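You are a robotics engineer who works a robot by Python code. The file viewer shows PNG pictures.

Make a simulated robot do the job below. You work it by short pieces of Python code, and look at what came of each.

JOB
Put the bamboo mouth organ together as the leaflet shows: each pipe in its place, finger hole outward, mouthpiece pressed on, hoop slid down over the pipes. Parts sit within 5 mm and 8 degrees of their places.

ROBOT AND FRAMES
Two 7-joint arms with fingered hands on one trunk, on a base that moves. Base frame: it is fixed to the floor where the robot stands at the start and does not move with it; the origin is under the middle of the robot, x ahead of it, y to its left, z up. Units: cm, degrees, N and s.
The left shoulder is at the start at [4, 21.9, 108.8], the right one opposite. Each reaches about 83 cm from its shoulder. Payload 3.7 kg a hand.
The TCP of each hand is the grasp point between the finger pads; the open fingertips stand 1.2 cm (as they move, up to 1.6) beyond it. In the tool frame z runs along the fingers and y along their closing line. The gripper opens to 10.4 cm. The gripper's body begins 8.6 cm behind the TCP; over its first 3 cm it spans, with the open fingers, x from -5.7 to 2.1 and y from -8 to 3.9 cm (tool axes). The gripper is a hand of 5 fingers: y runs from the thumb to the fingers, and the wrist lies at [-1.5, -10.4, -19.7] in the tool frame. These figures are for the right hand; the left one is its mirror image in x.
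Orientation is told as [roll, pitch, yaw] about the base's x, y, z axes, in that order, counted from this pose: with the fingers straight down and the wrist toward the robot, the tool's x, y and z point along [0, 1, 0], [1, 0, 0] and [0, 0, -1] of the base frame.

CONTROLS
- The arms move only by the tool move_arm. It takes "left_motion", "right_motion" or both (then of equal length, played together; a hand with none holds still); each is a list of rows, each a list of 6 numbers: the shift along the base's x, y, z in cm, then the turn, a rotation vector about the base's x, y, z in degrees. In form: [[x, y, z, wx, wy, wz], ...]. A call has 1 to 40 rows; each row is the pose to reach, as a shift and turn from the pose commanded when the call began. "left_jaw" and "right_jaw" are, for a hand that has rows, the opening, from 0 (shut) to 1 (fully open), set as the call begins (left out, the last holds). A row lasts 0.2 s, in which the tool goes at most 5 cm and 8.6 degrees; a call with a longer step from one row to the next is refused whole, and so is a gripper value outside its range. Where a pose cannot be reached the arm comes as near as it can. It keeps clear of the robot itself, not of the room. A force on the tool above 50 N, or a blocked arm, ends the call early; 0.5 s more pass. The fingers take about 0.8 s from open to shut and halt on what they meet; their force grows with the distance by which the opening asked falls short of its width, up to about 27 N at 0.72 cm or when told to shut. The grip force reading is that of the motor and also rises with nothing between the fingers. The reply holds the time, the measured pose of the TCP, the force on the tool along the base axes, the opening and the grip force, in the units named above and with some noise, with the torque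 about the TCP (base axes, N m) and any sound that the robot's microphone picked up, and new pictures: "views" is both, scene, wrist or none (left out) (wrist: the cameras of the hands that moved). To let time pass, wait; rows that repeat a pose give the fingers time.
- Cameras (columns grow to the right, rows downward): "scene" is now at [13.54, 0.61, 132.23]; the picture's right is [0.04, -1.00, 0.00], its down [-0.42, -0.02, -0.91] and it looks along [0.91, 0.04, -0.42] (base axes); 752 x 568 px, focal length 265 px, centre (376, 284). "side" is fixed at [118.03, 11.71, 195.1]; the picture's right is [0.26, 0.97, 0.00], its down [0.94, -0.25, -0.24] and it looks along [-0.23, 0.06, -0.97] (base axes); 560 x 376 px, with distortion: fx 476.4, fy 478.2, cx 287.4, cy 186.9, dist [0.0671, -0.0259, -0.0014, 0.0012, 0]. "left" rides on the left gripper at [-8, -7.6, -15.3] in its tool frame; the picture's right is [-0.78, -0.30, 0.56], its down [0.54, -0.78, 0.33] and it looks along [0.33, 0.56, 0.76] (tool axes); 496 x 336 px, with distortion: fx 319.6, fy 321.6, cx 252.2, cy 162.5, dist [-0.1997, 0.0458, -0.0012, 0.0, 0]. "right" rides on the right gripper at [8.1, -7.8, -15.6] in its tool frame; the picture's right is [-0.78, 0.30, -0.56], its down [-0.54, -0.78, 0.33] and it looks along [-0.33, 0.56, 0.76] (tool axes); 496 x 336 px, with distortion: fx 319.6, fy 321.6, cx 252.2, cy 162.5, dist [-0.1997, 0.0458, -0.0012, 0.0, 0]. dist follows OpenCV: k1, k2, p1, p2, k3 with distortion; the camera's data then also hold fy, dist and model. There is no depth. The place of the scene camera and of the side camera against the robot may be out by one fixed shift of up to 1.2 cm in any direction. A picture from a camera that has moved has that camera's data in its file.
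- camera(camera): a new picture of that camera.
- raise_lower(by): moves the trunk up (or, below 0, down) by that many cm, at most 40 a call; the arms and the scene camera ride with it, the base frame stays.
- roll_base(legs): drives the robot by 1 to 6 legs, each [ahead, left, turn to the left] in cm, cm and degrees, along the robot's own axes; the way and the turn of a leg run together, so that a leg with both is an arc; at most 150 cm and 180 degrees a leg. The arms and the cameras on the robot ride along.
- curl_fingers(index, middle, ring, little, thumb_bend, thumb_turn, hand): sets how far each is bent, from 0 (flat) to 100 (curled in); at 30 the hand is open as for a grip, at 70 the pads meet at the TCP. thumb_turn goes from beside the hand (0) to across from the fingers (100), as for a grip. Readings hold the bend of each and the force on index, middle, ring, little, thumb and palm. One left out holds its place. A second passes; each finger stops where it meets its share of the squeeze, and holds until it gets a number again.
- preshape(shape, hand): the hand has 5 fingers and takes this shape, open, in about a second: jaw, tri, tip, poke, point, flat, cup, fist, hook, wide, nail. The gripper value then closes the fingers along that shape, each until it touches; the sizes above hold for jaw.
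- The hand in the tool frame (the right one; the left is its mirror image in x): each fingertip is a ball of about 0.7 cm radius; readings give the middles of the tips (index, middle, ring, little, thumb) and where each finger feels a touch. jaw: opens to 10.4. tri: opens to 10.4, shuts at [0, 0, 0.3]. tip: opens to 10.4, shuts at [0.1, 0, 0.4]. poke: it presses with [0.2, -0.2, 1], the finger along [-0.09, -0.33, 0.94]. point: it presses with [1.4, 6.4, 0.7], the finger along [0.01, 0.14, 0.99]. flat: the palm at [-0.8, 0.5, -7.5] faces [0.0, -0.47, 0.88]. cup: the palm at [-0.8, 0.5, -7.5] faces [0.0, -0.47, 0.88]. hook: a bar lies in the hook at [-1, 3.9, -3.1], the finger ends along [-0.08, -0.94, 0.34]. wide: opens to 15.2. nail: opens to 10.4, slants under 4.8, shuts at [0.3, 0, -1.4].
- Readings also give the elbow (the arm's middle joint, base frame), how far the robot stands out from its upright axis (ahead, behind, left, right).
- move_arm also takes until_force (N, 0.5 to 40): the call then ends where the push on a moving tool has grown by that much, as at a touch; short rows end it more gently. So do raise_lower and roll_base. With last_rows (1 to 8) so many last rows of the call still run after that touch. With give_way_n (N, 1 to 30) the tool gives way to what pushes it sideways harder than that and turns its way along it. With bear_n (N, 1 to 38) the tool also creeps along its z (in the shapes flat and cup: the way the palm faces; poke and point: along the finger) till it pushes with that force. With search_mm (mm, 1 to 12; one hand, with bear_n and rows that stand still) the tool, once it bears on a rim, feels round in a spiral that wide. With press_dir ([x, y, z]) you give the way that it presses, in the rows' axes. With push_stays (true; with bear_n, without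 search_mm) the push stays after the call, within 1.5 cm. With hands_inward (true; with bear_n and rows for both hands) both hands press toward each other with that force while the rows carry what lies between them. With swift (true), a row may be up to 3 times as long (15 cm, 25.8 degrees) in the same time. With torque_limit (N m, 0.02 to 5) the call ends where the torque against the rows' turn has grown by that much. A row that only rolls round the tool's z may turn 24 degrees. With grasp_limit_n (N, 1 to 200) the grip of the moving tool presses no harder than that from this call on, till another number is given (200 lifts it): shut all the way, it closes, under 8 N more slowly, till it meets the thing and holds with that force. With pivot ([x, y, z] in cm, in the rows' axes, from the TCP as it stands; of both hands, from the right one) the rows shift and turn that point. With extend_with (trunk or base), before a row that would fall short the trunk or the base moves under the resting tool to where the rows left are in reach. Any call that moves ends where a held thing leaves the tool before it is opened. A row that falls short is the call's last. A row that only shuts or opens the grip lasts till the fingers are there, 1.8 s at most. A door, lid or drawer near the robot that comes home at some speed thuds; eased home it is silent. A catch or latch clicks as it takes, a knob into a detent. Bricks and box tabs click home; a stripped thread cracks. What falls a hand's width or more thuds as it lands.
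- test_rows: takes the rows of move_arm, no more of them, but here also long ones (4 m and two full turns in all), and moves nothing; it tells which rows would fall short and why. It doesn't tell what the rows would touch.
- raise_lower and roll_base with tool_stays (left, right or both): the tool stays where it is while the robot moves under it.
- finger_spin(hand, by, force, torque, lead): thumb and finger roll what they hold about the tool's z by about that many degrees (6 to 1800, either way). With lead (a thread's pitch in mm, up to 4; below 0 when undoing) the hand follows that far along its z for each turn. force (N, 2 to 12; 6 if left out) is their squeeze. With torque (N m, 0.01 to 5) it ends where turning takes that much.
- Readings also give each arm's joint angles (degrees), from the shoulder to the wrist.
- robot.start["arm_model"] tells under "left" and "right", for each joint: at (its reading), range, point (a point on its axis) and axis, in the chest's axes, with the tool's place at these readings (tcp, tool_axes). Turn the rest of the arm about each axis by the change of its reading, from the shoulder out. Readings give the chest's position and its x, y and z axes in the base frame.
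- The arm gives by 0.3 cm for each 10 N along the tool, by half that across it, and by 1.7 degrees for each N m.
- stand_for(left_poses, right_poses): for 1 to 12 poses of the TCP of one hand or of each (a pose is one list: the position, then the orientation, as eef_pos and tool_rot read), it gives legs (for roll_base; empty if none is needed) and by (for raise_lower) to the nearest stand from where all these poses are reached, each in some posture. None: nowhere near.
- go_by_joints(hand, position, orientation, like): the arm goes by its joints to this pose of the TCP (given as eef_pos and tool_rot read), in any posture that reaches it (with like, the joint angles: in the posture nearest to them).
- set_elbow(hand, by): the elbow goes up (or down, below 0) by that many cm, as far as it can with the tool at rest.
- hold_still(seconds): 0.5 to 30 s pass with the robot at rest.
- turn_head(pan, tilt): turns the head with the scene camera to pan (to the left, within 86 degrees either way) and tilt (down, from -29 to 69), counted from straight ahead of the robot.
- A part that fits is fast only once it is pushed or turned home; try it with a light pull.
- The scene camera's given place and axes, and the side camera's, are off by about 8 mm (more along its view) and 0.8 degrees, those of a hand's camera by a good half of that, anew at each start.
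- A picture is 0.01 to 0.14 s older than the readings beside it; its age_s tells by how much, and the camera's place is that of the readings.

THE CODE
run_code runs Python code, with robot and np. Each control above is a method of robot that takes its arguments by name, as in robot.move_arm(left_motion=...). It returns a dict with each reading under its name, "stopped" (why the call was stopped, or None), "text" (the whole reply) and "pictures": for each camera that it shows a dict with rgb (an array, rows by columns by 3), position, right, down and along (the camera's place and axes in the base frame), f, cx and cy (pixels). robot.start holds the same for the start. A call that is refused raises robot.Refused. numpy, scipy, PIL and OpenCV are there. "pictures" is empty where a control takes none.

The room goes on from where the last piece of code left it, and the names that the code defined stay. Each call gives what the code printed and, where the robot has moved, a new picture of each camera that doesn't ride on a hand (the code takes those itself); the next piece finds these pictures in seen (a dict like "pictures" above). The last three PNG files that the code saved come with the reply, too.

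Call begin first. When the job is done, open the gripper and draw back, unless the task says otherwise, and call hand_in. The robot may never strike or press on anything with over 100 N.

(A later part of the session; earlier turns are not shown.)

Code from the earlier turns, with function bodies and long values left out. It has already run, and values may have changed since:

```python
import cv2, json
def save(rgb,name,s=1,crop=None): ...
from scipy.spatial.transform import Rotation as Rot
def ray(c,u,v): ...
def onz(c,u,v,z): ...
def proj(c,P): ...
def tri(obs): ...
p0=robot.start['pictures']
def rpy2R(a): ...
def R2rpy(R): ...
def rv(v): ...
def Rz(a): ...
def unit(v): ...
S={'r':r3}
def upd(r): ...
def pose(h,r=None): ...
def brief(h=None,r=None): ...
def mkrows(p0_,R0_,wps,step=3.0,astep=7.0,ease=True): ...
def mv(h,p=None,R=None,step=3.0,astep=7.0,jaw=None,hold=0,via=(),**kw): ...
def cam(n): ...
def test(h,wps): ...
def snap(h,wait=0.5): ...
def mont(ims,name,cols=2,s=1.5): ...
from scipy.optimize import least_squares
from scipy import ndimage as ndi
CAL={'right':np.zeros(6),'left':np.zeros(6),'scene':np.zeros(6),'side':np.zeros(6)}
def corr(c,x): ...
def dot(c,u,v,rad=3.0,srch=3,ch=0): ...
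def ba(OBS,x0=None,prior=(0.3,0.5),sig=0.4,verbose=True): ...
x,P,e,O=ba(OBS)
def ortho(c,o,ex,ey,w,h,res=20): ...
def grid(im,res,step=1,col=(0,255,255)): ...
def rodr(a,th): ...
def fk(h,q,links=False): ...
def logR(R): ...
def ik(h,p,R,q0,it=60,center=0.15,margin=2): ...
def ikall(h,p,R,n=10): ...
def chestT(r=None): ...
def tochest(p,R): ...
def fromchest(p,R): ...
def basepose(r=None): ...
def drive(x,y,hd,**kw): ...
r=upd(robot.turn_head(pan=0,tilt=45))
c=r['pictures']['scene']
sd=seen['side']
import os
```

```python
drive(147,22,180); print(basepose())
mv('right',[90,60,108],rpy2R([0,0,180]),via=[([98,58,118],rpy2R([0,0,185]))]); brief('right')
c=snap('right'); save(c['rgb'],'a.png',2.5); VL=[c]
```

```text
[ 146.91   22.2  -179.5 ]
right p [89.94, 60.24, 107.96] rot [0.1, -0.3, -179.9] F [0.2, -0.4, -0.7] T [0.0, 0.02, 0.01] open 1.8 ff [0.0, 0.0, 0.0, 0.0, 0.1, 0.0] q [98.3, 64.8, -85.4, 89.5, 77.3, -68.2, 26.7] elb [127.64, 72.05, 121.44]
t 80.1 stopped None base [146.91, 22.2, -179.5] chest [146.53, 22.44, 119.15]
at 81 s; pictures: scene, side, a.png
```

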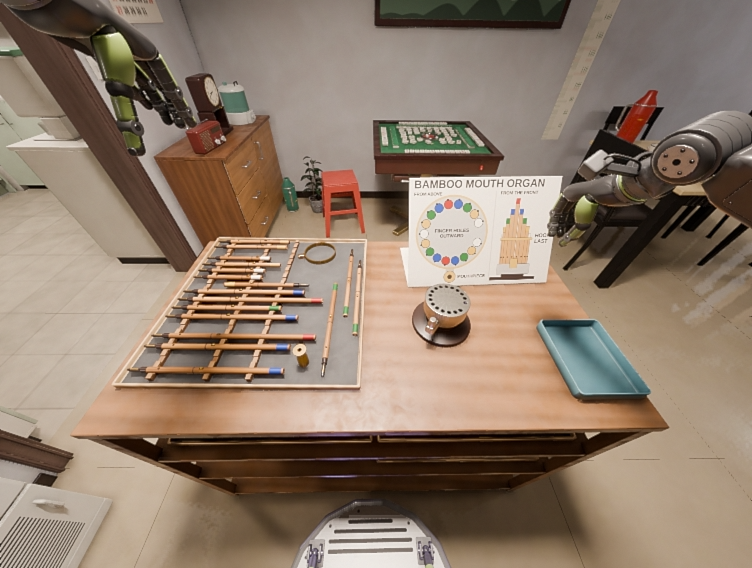

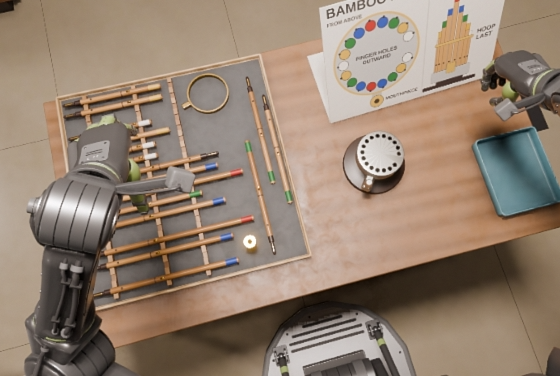

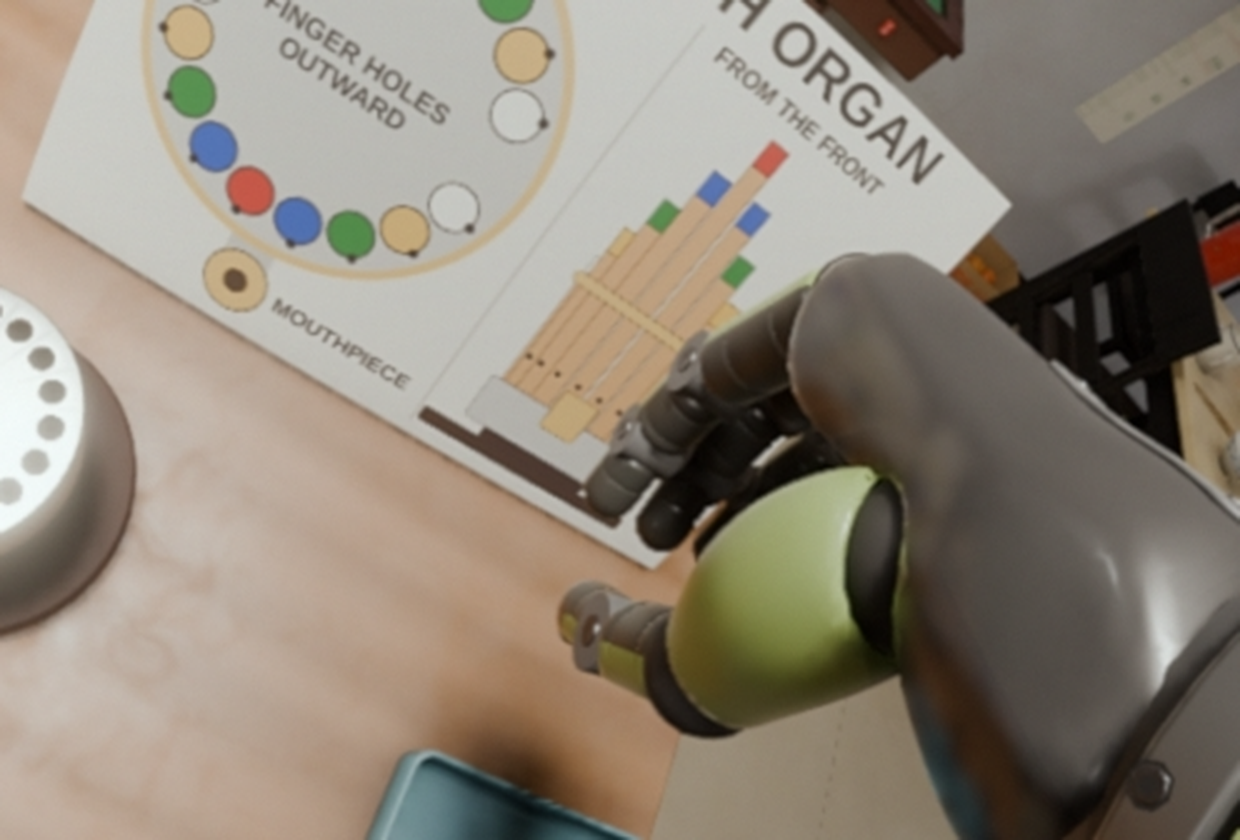

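```python
CAMT={}
for h in ('right','left'):
    c=p0[h]; p,R=pose(h,robot.start)
    CAMT[h]=(R.T@(c['position']-p),R.T@np.stack([c['right'],c['down'],c['along']],1))
def lookpose(h,target,R,dist,uv=(170,150)):
    pc,Rc=CAMT[h]; d=unit([(uv[0]-252.2)/319.6,(uv[1]-162.5)/321.6,1])
    return np.array(target)-R@(pc+Rc@d*dist)
def RW(roll,pitch,yaw):
    # orientation given in the robot-like frame (facing -x)
    return Rz(180)@rpy2R([roll,pitch,yaw])
C0=np.array([90.5,42,90.5])
VR=[]
for a,dist,uv in [((0,0,0),27,(150,130)),((0,0,45),26,(130,200)),((0,0,-40),28,(200,80)),((-20,15,0),26,(140,150)),((15,-15,20),27,(120,120)),((0,0,80),30,(230,90))]:
    R=RW(*a);p=lookpose('right',C0,R,dist,uv)
    t=test('right',[(p,R)])['text'].split('\n')[0];print(p,t)
```

```text
[96.48 49.22 98.1 ] every row is in reach
[87.   46.45 99.38] every row is in reach
[102.96  39.58  95.45] every row is in reach
[ 91.89  46.02 100.72] every row is in reach
[92.88 54.76 94.09] every row is in reach
[89.42 55.3  96.07] every row is in reach
at 81 s; pictures: scene, side
```

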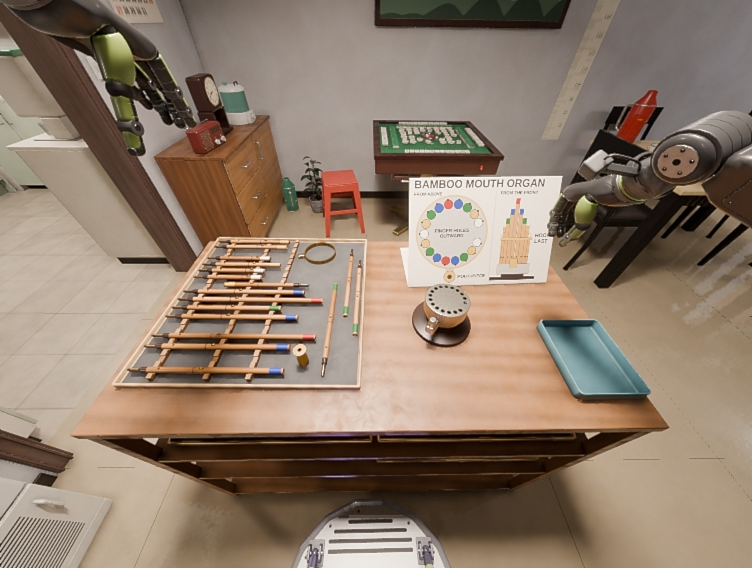

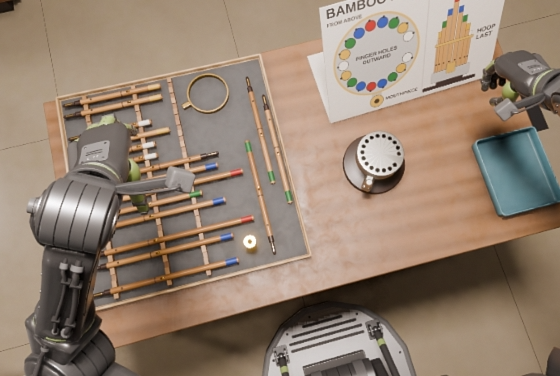

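```python
for a,dist,uv in [((0,0,0),27,(150,130)),((0,0,-40),28,(200,80)),((-20,15,0),26,(140,150)),((15,-15,20),28,(120,120)),((0,0,45),26,(130,200)),((0,0,80),30,(230,90))]:
    R=RW(*a);p=lookpose('right',C0,R,dist,uv)
    pc,Rc=pose('right')
    mid=(pc+p)/2; mid[2]=max(mid[2],100)
    Rm=rv(Rot.from_matrix(R@Rc.T).as_rotvec(degrees=True)/2)@Rc
    r=mv('right',p,R,via=[(mid,Rm)])
    if r['stopped']:break
    VR.append(snap('right'))
brief('right')
mont([c['rgb'] for c in VR],'a.png',2,1.5)
```

```text
right p [89.28, 55.19, 95.95] rot [-0.2, 0.1, -100.1] F [0.3, -0.1, 0.7] T [0.01, 0.01, -0.01] open 1.8 ff [0.0, 0.0, 0.0, 0.1, 0.0, 0.0] q [81.2, 46.1, -77.7, 50.5, 117.6, -81.9, -78.6] elb [119.66, 65.67, 115.79]
t 96.5 stopped None base [146.91, 22.2, -179.5] chest [146.45, 22.36, 118.9]
at 97 s; pictures: scene, side, a.png
```

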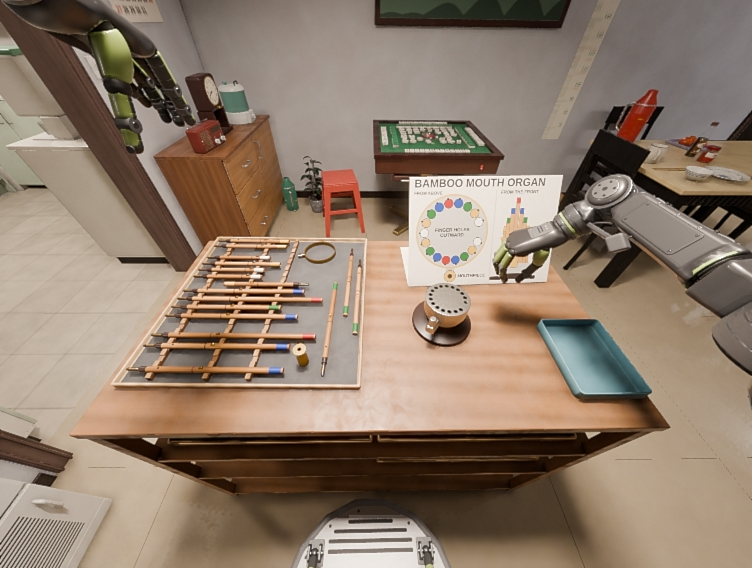

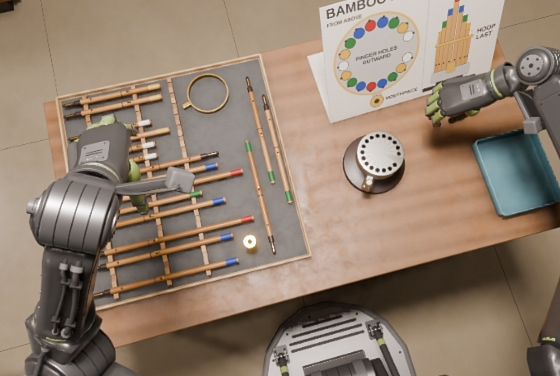

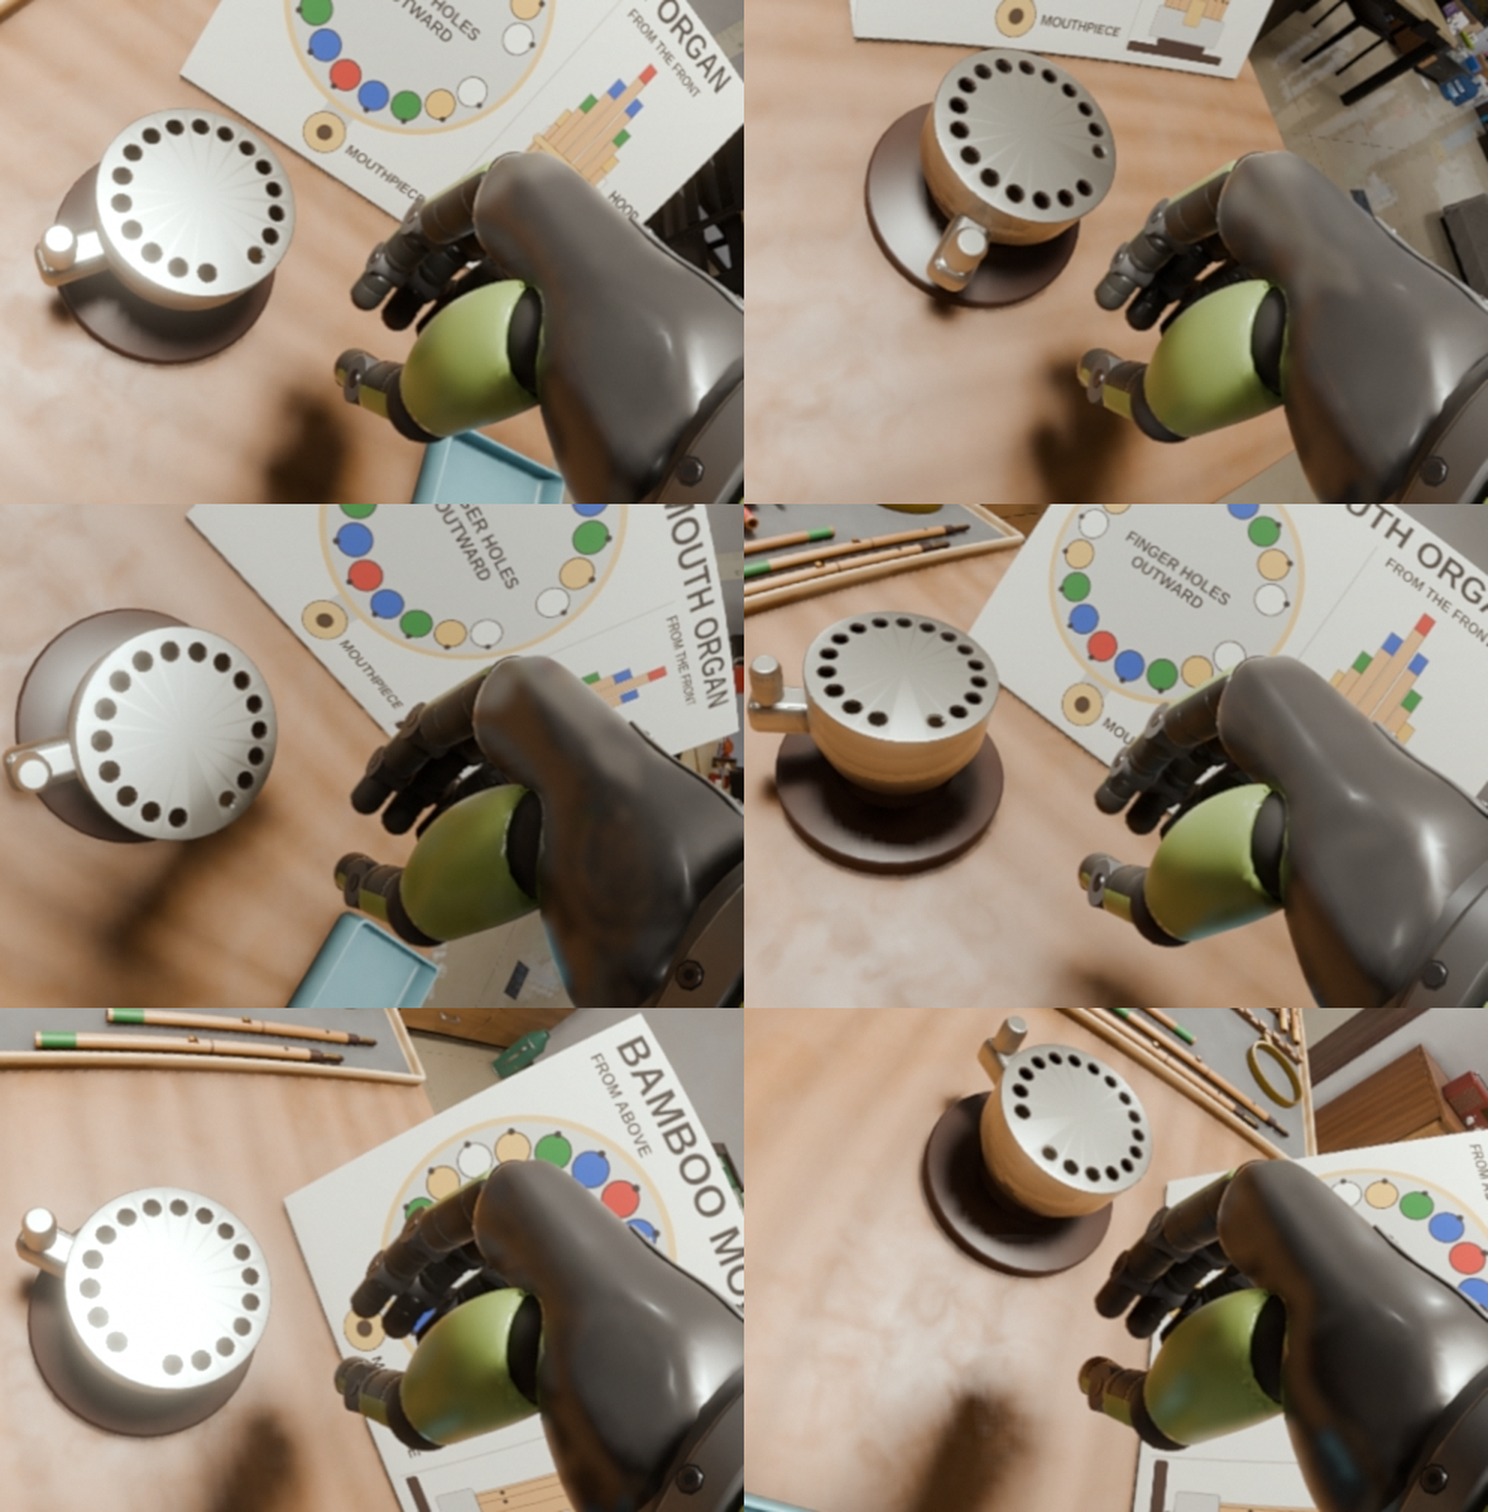

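```python
def ringpts(g,ks=range(1,18),dz=0,dr=0):
    a=np.radians(g[4]+20*np.array(list(ks)))
    return np.stack([g[0]+(g[3]+dr)*np.cos(a),g[1]+(g[3]+dr)*np.sin(a),np.full(len(a),g[2]+dz)],1)
def holes(c,g,cal,ks=range(1,18),show=False):
    # rectify on the top plane, find dark discs, return pixel centres
    cc=corr(c,cal);res=30;W=13
    o=np.array([g[0]-W/2,g[1]-W/2,g[2]])
    im=ortho(cc,o,[1,0,0],[0,1,0],W,W,res)
    gr=im.astype(float).mean(2)
    yy,xx=np.mgrid[-20:21,-20:21]; rr=np.hypot(xx,yy)/res
    k=np.where(rr<0.40,-1.,0);k/=-k.sum();k2=((rr>0.5)&(rr<0.65))*1.;k2/=k2.sum()
    L=cv2.filter2D(np.sqrt(gr+1),-1,k+k2)
    P=(ringpts(g,ks)[:,:2]-o[:2])*res
    best=None
    for dx in range(-30,31,2):
        for dy in range(-30,31,2):
            s=L[np.clip((P[:,1]+dy).astype(int),0,L.shape[0]-1),np.clip((P[:,0]+dx).astype(int),0,L.shape[1]-1)].sum()
            if best is None or s>best[0]:best=(s,dx,dy)
    out={}
    Ls=ndi.gaussian_filter(L,1.5)
    for kk,p in zip(ks,P):
        u,v=int(p[0]+best[1]),int(p[1]+best[2]); sub=Ls[v-10:v+11,u-10:u+11]
        j,i=np.unravel_index(np.argmax(sub),sub.shape)
        if not(0<i<20 and 0<j<20) or sub[j,i]<1.0: continue
        di=(sub[j,i+1]-sub[j,i-1])/2/(2*sub[j,i]-sub[j,i+1]-sub[j,i-1]);dj=(sub[j+1,i]-sub[j-1,i])/2/(2*sub[j,i]-sub[j+1,i]-sub[j-1,i])
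        Pw=o+np.array([(u-10+i+di)/res,(v-10+j+dj)/res,0])
        out[kk]=proj(cc,Pw)[0]
        cv2.circle(im,(u-10+i,v-10+j),2,(255,0,0),-1)
    return (out,im) if show else out
print(tri([(corr(VR[0],CAL['right']),196/1.5,199/1.5),(corr(VR[3],CAL['right']),(899-744)/1.5,(670-504)/1.5),(corr(VR[4],CAL['right']),169/1.5,(1286-1008)/1.5)]))
cc=corr(VR[2],CAL['right'])
print(onz(cc,178/1.5,(817-504)/1.5,90.5),onz(cc,227/1.5,(799-504)/1.5,90.5),onz(cc,144/1.5,(662-504)/1.5,90.5))
```

```text
(array([91.87, 40.54, 91.26]), [np.float64(0.17242209938112285), np.float64(0.09966381584492698), np.float64(0.19308373002362686)])
[95.11 43.14 90.5 ] [92.77 44.87 90.5 ] [90.23 36.79 90.5 ]
at 97 s; pictures: none, as the robot has not moved
```

```python
G=np.array([91.87,40.54,91.26,4.05,56.])
HO=[];ims=[]
for c in VR:
    o,im=holes(c,G,CAL['right'],show=True);HO.append(o);ims.append(im)
mont(ims,'a.png',3,1)
def fitring(views,G,cals,free_cal=(),fixr=None,pv=0.03,verbose=True):
    # views: (camname, c, holes); per-view pose noise pv
    n=len(views)
    def f(z):
        g=z[:5];e=[];cl=dict(cals)
        for i,h in enumerate(free_cal): cl[h]=z[5+6*i:11+6*i]
        o=5+6*len(free_cal)
        for i,(h,c,H) in enumerate(views):
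            ks=list(H);d=z[o+6*i:o+6*i+6]
            e.append(((proj(corr(corr(c,cl[h]),d),ringpts(g,ks))-np.array([H[k] for k in ks]))/0.3).ravel())
        e.append((z[o:].reshape(-1,6)/np.array([pv,pv,pv,pv*2,pv*2,pv*2])).ravel())
        for i,h in enumerate(free_cal): e.append(z[5+6*i:11+6*i]/np.array([.4,.4,.4,.5,.5,.5])/(2 if h=='scene' else 1))
        if fixr: e.append([(g[3]-fixr)/0.002])
        return np.concatenate(e)
    z0=np.concatenate([G]+[cals[h] for h in free_cal]+[np.zeros(6*n)])
    s=least_squares(f,z0,loss='soft_l1');z=s.x
    sd=np.sqrt(np.diag(np.linalg.inv(s.jac.T@s.jac)))
    m=sum(2*len(v[2]) for v in views)
    if verbose:
        print('G',np.round(z[:5],3),'sd',sd[:5],'rms px',np.sqrt((s.fun[:m]**2).mean())*0.3)
        for i,h in enumerate(free_cal): print(h,z[5+6*i:11+6*i],sd[5+6*i:11+6*i])
        print(z[5+6*len(free_cal):].reshape(-1,6))
    return z[:5],{h:z[5+6*i:11+6*i] for i,h in enumerate(free_cal)}
G1,cl=fitring([('right',c,H) for c,H in zip(VR,HO)],G,CAL,('right',))
```

```text
G [91.44 40.67 91.54  4.08 52.66] sd [0.04 0.04 0.09 0.02 0.23] rms px 0.12303269941423037
right [ 0.29  0.01 -0.06 -0.05 -0.15  0.01] [0.09 0.08 0.17 0.15 0.14 0.18]
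[[ 0.02 -0.04 -0.03  0.11  0.03  0.02]
 [-0.    0.04  0.   -0.07 -0.01 -0.01]
 [ 0.04 -0.02  0.04  0.    0.14  0.02]
 [-0.02 -0.01 -0.05  0.03 -0.13 -0.01]
 [-0.06  0.03  0.06 -0.06 -0.03 -0.02]
 [ 0.01  0.   -0.    0.    0.01 -0.  ]]
at 97 s; pictures: a.png
```

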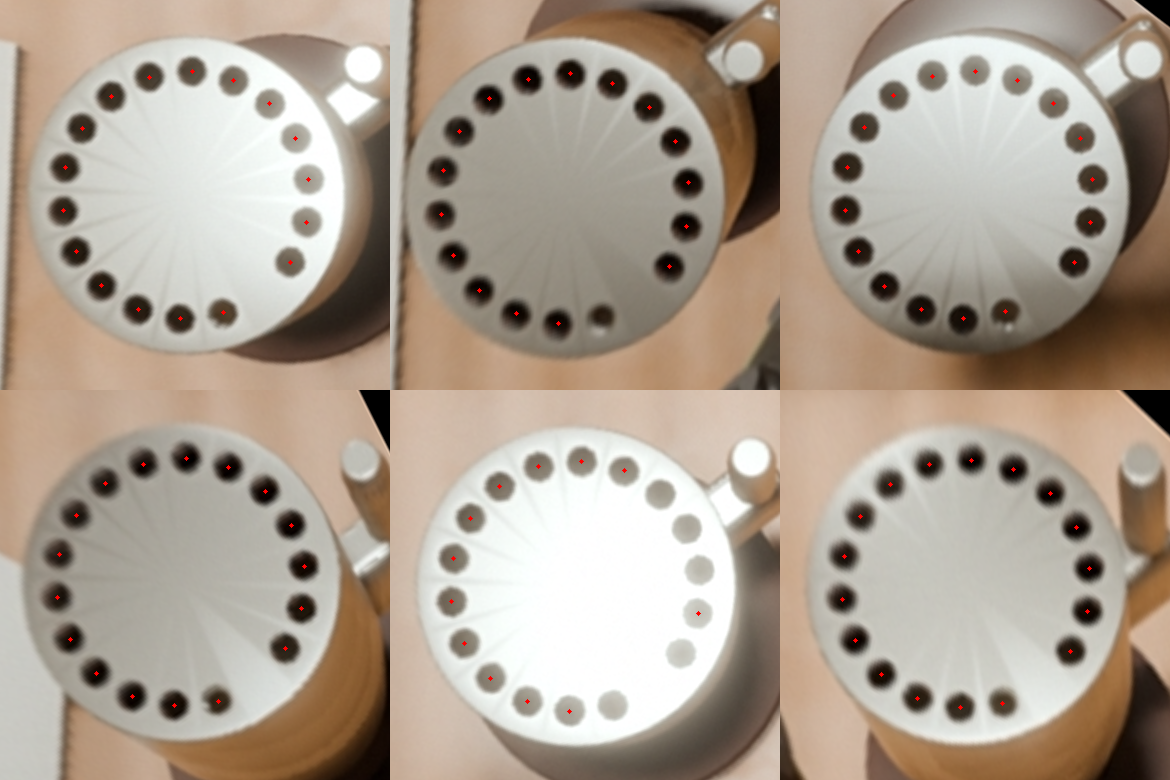

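```python
G=G1.copy(); CAL['right']=cl['right']
mv('right',[102,62,112],RW(0,0,20),via=[([92,58,104],RW(0,0,70))]); brief('right')
C0=G[:3].copy()
poses=[]
for a,dist,uv in [((0,0,0),27,(345,130)),((0,0,25),28,(300,90)),((20,15,0),26,(350,150)),((-15,-15,-20),28,(370,120)),((0,0,-45),26,(365,200)),((0,0,-80),30,(265,90))]:
    R=RW(*a);p=lookpose('left',C0,R,dist,uv)
    t=test('left',[(p,R)])['text'].split('\n')[0];print(p,t)
    if t.startswith('every'): poses.append((p,R))
```

```text
right p [102.32, 62.1, 111.99] rot [0.2, -0.2, -159.9] F [0.1, 0.5, 0.0] T [0.0, 0.0, -0.02] open 1.8 ff [0.0, 0.0, 0.0, 0.0, 0.0, 0.1] q [94.3, 84.1, -71.3, 104.9, 95.3, -74.8, 2.2] elb [137.69, 75.56, 120.75]
t 99.9 stopped None base [146.91, 22.2, -179.5] chest [146.5, 22.48, 119.46]
[98.   34.05 99.22] every row is in reach
[103.67  40.41  97.07] every row is in reach
[ 93.62  37.49 101.65] left hand would fall short: row 1 (row 1: joint 2 at its end (1 is at the shoulder); short by 2.8 cm and 2.0 degrees; no clear posture reaches the last pose from here; it does with the base 10.0 cm ahead and 0.0 to the left; it does with the tool turned by [1.0, 14.0, -5.0] degrees about the base axes; with extend_with the robot looks for a place from which the rows are in reach)
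[95.45 27.93 95.84] every row is in reach
[ 88.74  36.26 100.56] every row is in reach
[91.11 26.95 96.98] every row is in reach
at 100 s; pictures: scene, side
```

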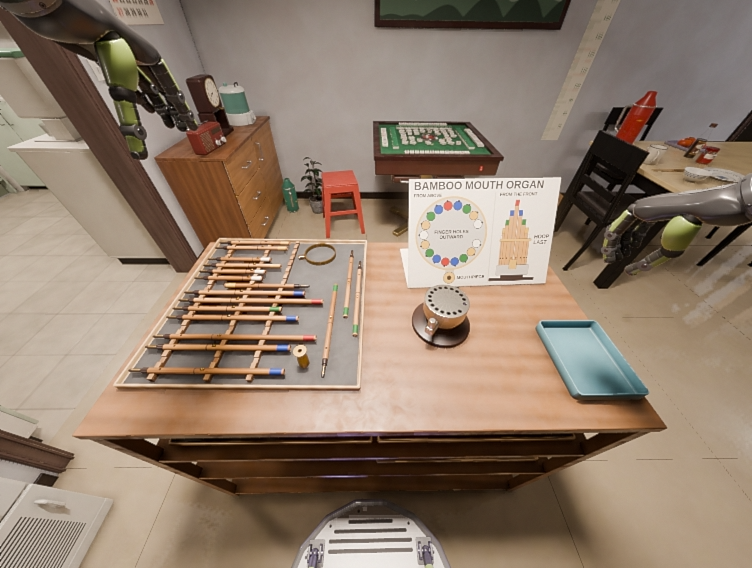

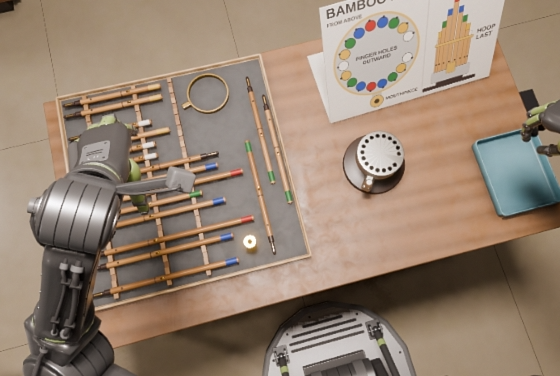

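```python
VLf=[]
mv('left',[98,20,108],RW(0,0,0),jaw=0.15)
for p,R in poses:
    pc,Rc=pose('left')
    mid=(pc+p)/2; mid[2]=max(mid[2],101)
    Rm=rv(Rot.from_matrix(R@Rc.T).as_rotvec(degrees=True)/2)@Rc
    r=mv('left',p,R,via=[(mid,Rm)])
    if r['stopped']:break
    VLf.append(snap('left'))
brief('left')
HL=[];ims=[]
for c in VLf:
    o,im=holes(c,G,CAL['left'],show=True);HL.append(o);ims.append(im)
mont(ims,'a.png',3,1)
G2,cl=fitring([('left',c,H) for c,H in zip(VLf,HL)],G,CAL,('left',))
G3,cl3=fitring([('left',c,H) for c,H in zip(VLf,HL)]+[('right',c,H) for c,H in zip(VR,HO)],G,CAL,('left','right'))
```

```text
left p [91.12, 26.87, 97.09] rot [0.2, -0.1, 100.0] F [-0.5, -0.5, -0.7] T [0.01, 0.0, 0.02] open 1.33 ff [0.0, 0.0, 0.0, 0.0, 0.1, 0.0] q [83.6, 14.1, -84.4, 65.6, 102.5, -59.0, -34.5] elb [112.04, -5.34, 116.14]
t 114.1 stopped None base [146.91, 22.2, -179.5] chest [146.47, 22.69, 119.79]
G [91.67 40.67 91.13  4.08 52.73] sd [0.04 0.04 0.15 0.02 0.23] rms px 0.11950434042651324
left [ 0.24  0.66 -1.12 -0.15 -0.08 -0.01] [0.11 0.1  0.19 0.15 0.15 0.18]
[[ 0.05 -0.02 -0.01  0.03  0.09 -0.02]
 [-0.02  0.01  0.   -0.02 -0.05 -0.  ]
 [ 0.    0.    0.   -0.01  0.01  0.01]
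 [-0.01  0.01  0.01 -0.01 -0.02  0.01]
 [ 0.    0.   -0.01  0.01 -0.   -0.  ]]
G [91.56 40.65 91.42  4.09 52.93] sd [0.03 0.03 0.08 0.01 0.19] rms px 0.1249267592838154
left [ 0.08  0.48 -1.36 -0.25 -0.19 -0.15] [0.1  0.08 0.13 0.14 0.14 0.16]
right [ 0.25  0.11 -0.04  0.1  -0.27 -0.2 ] [0.09 0.07 0.12 0.14 0.13 0.16]
[[ 0.04 -0.03 -0.01  0.04  0.08 -0.03]
 [ 0.   -0.01 -0.    0.02  0.   -0.01]
 [ 0.   -0.03  0.01  0.02  0.01  0.  ]
 [-0.05  0.04  0.01 -0.05 -0.08  0.03]
 [-0.    0.07 -0.01 -0.05 -0.01 -0.  ]
 [ 0.01 -0.02 -0.04  0.05  0.02  0.01]
 [ 0.04  0.12  0.01 -0.13  0.05 -0.01]
 [ 0.02 -0.02  0.03  0.01  0.08  0.02]
 [-0.02  0.01 -0.07 -0.01 -0.15 -0.01]
 [-0.13  0.01  0.05 -0.02 -0.04 -0.  ]
 [-0.01 -0.02 -0.    0.04 -0.02 -0.  ]]
at 114 s; pictures: scene, side, a.png
```

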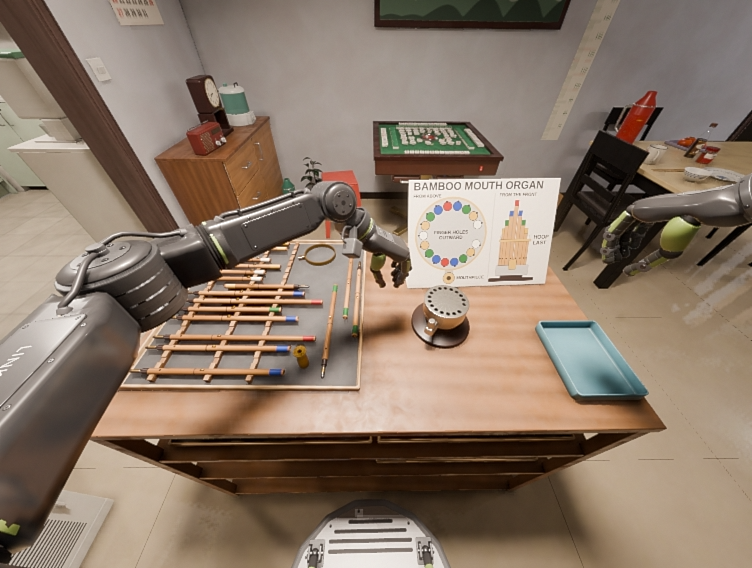

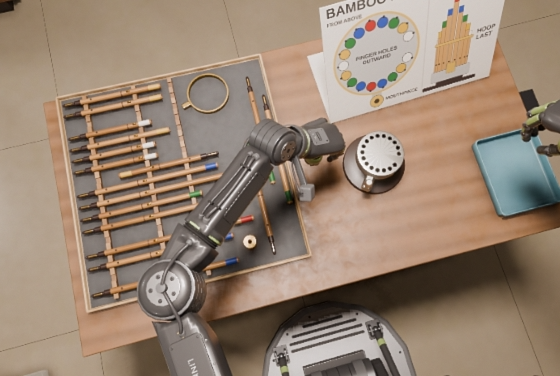

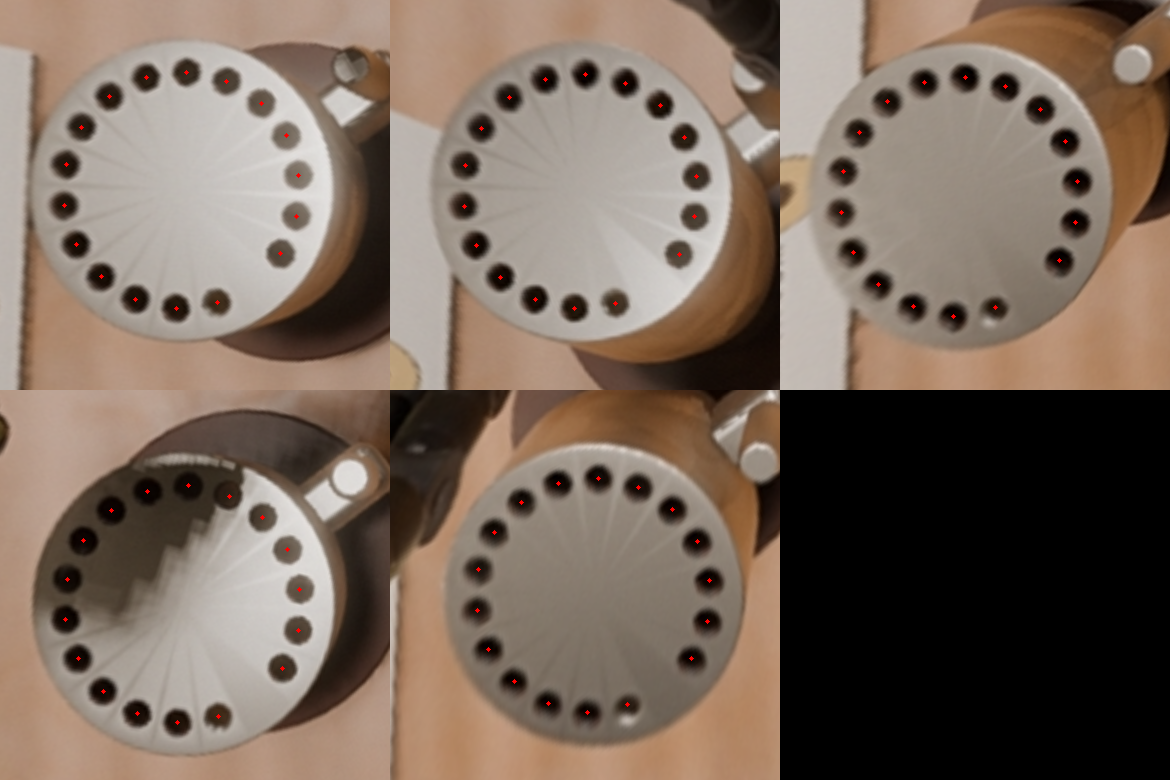

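```python
G=G3.copy(); CAL.update(cl3)
mv('left',[92,20,104],RW(0,0,-50))
VT=[]
for tgt,a,dist in [([98,-16,84],(0,0,35),32),([84,-16,84],(0,0,35),32),([69,-16,84],(0,-15,35),34),([98,3,84],(0,0,35),33),([78,6,84],(0,0,35),36),([90,-20,84],(0,0,-20),30)]:
    R=RW(*a);p=lookpose('left',tgt,R,dist,(330,110))
    t=test('left',[(p,R)])['text'].split('\n')[0];print(p,t[:150])
    if t.startswith('every') and p[2]>95:
        mv('left',p,R);VT.append(snap('left'))
mont([c['rgb'] for c in VT],'a.png',2,1.5)
```

```text
[110.73 -14.72  94.6 ] every row is in reach
[ 96.73 -14.72  94.6 ] every row is in reach
[ 84.88 -12.38  92.61] every row is in reach
[111.18   4.66  95.41] every row is in reach
[92.53  8.81 97.83] every row is in reach
[ 97.21 -29.4   92.98] every row is in reach
at 121 s; pictures: scene, side, a.png
```

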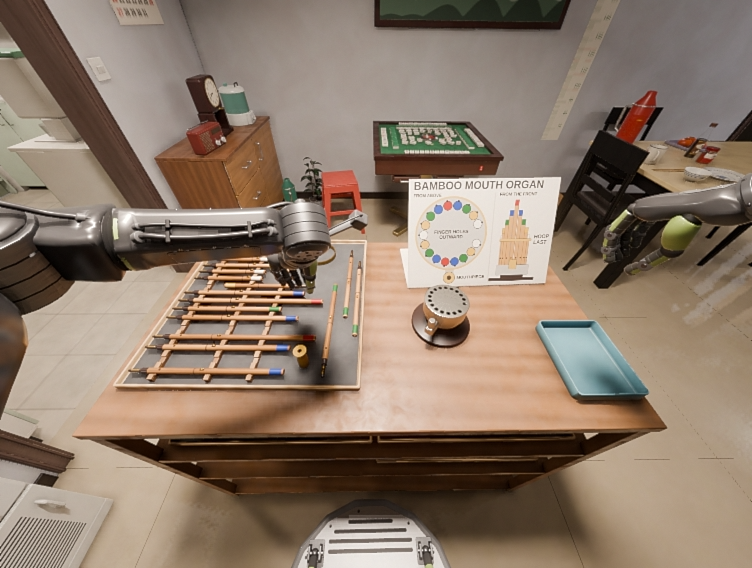

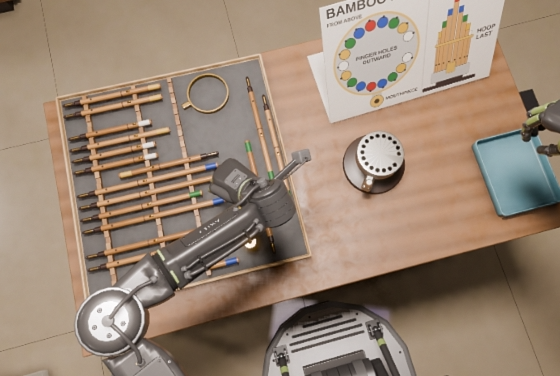

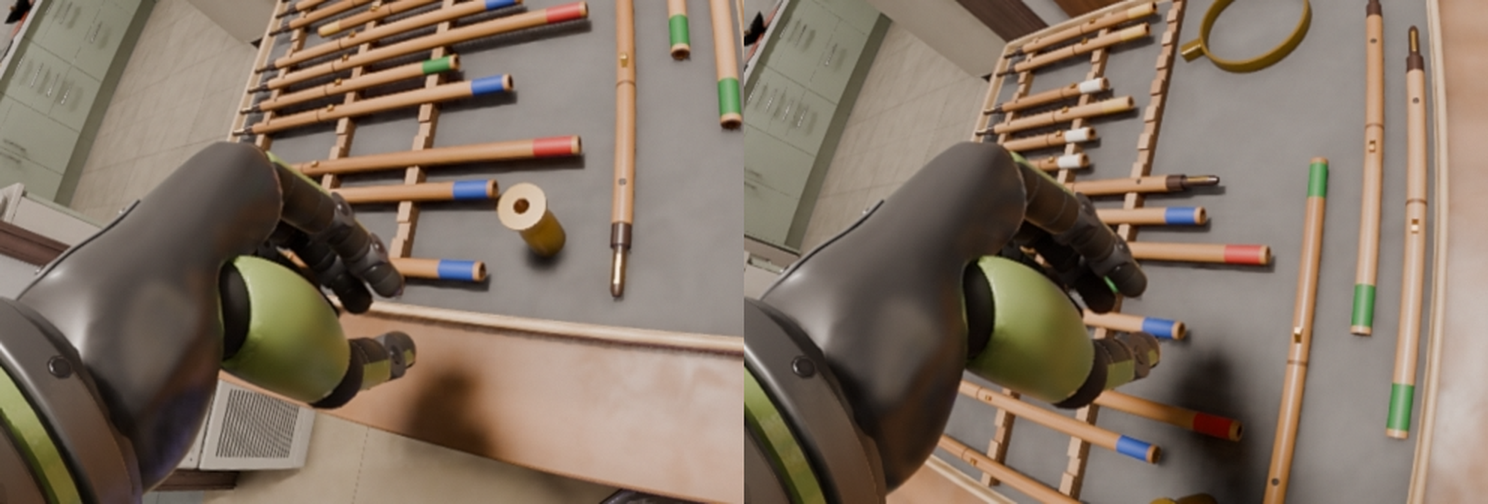

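```python
for p,a in [([108,-22,95],(0,0,35)),([95,-22,95],(0,0,35)),([82,-20,94],(0,-10,20)),([92,-29,94],(0,0,-20))]:
    R=RW(*a)
    t=test('left',[(p,R)])['text'].split('\n')[0];print(p,t[:150])
    if t.startswith('every'):
        mv('left',p,R);VT.append(snap('left'));brief('left')
mont([c['rgb'] for c in VT[2:]],'a.png',2,1.5)
OBS2=[]
Pn={n:P[n] for n in P}
for n,pp in Pn.items():
    for c in VT:
        uv=proj(corr(c,CAL['left']),pp)[0]
ims=[grid(ortho(corr(c,CAL['left']),[55,-32,84.6],[0,1,0],[1,0,0],30,55,20),20) for c in VT[2:]]
mont(ims[:3],'b.png',3,1)
```

```text
[108, -22, 95] every row is in reach
left p [108.08, -22.14, 94.84] rot [0.1, 0.3, -145.1] F [-1.0, 0.5, 0.1] T [-0.01, -0.01, -0.02] open 1.33 ff [0.0, 0.0, 0.1, 0.0, 0.0, 0.0] q [98.7, 93.6, -109.0, 126.0, 47.4, -70.3, 76.6] elb [143.07, -31.29, 118.68]
t 124.8 stopped None base [146.91, 22.2, -179.5] chest [146.65, 22.34, 119.53]
[95, -22, 95] every row is in reach
left p [94.92, -21.8, 95.06] rot [0.1, -0.2, -145.1] F [0.1, 0.3, 0.0] T [0.02, -0.01, 0.01] open 1.33 ff [0.0, 0.0, 0.1, 0.1, 0.1, 0.1] q [94.6, 70.9, -105.5, 99.6, 52.9, -65.0, 75.2] elb [130.81, -28.84, 120.41]
t 126.8 stopped None base [146.91, 22.2, -179.5] chest [146.59, 22.37, 120.17]
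[82, -20, 94] every row is in reach
left p [81.98, -20.09, 93.83] rot [-0.4, -10.2, -160.0] F [-0.3, -0.3, -0.7] T [0.04, 0.03, 0.01] open 1.33 ff [0.0, 0.1, 0.0, 0.1, 0.2, 0.0] q [89.5, 54.6, -105.5, 74.6, 51.5, -43.0, 63.2] elb [123.03, -24.16, 119.25]
t 128.7 stopped None base [146.91, 22.2, -179.5] chest [146.48, 22.44, 120.13]
[92, -29, 94] every row is in reach
left p [91.8, -28.99, 94.07] rot [0.0, 0.0, 160.3] F [-0.3, 0.2, -0.1] T [-0.03, 0.0, -0.02] open 1.33 ff [0.0, 0.0, 0.1, 0.0, 0.0, 0.1] q [84.2, 69.2, -94.4, 63.0, 113.5, -48.0, -35.7] elb [129.93, -28.48, 118.83]
t 131.4 stopped None base [146.91, 22.2, -179.5] chest [146.52, 22.35, 120.08]
at 131 s; pictures: scene, side, a.png, b.png
```

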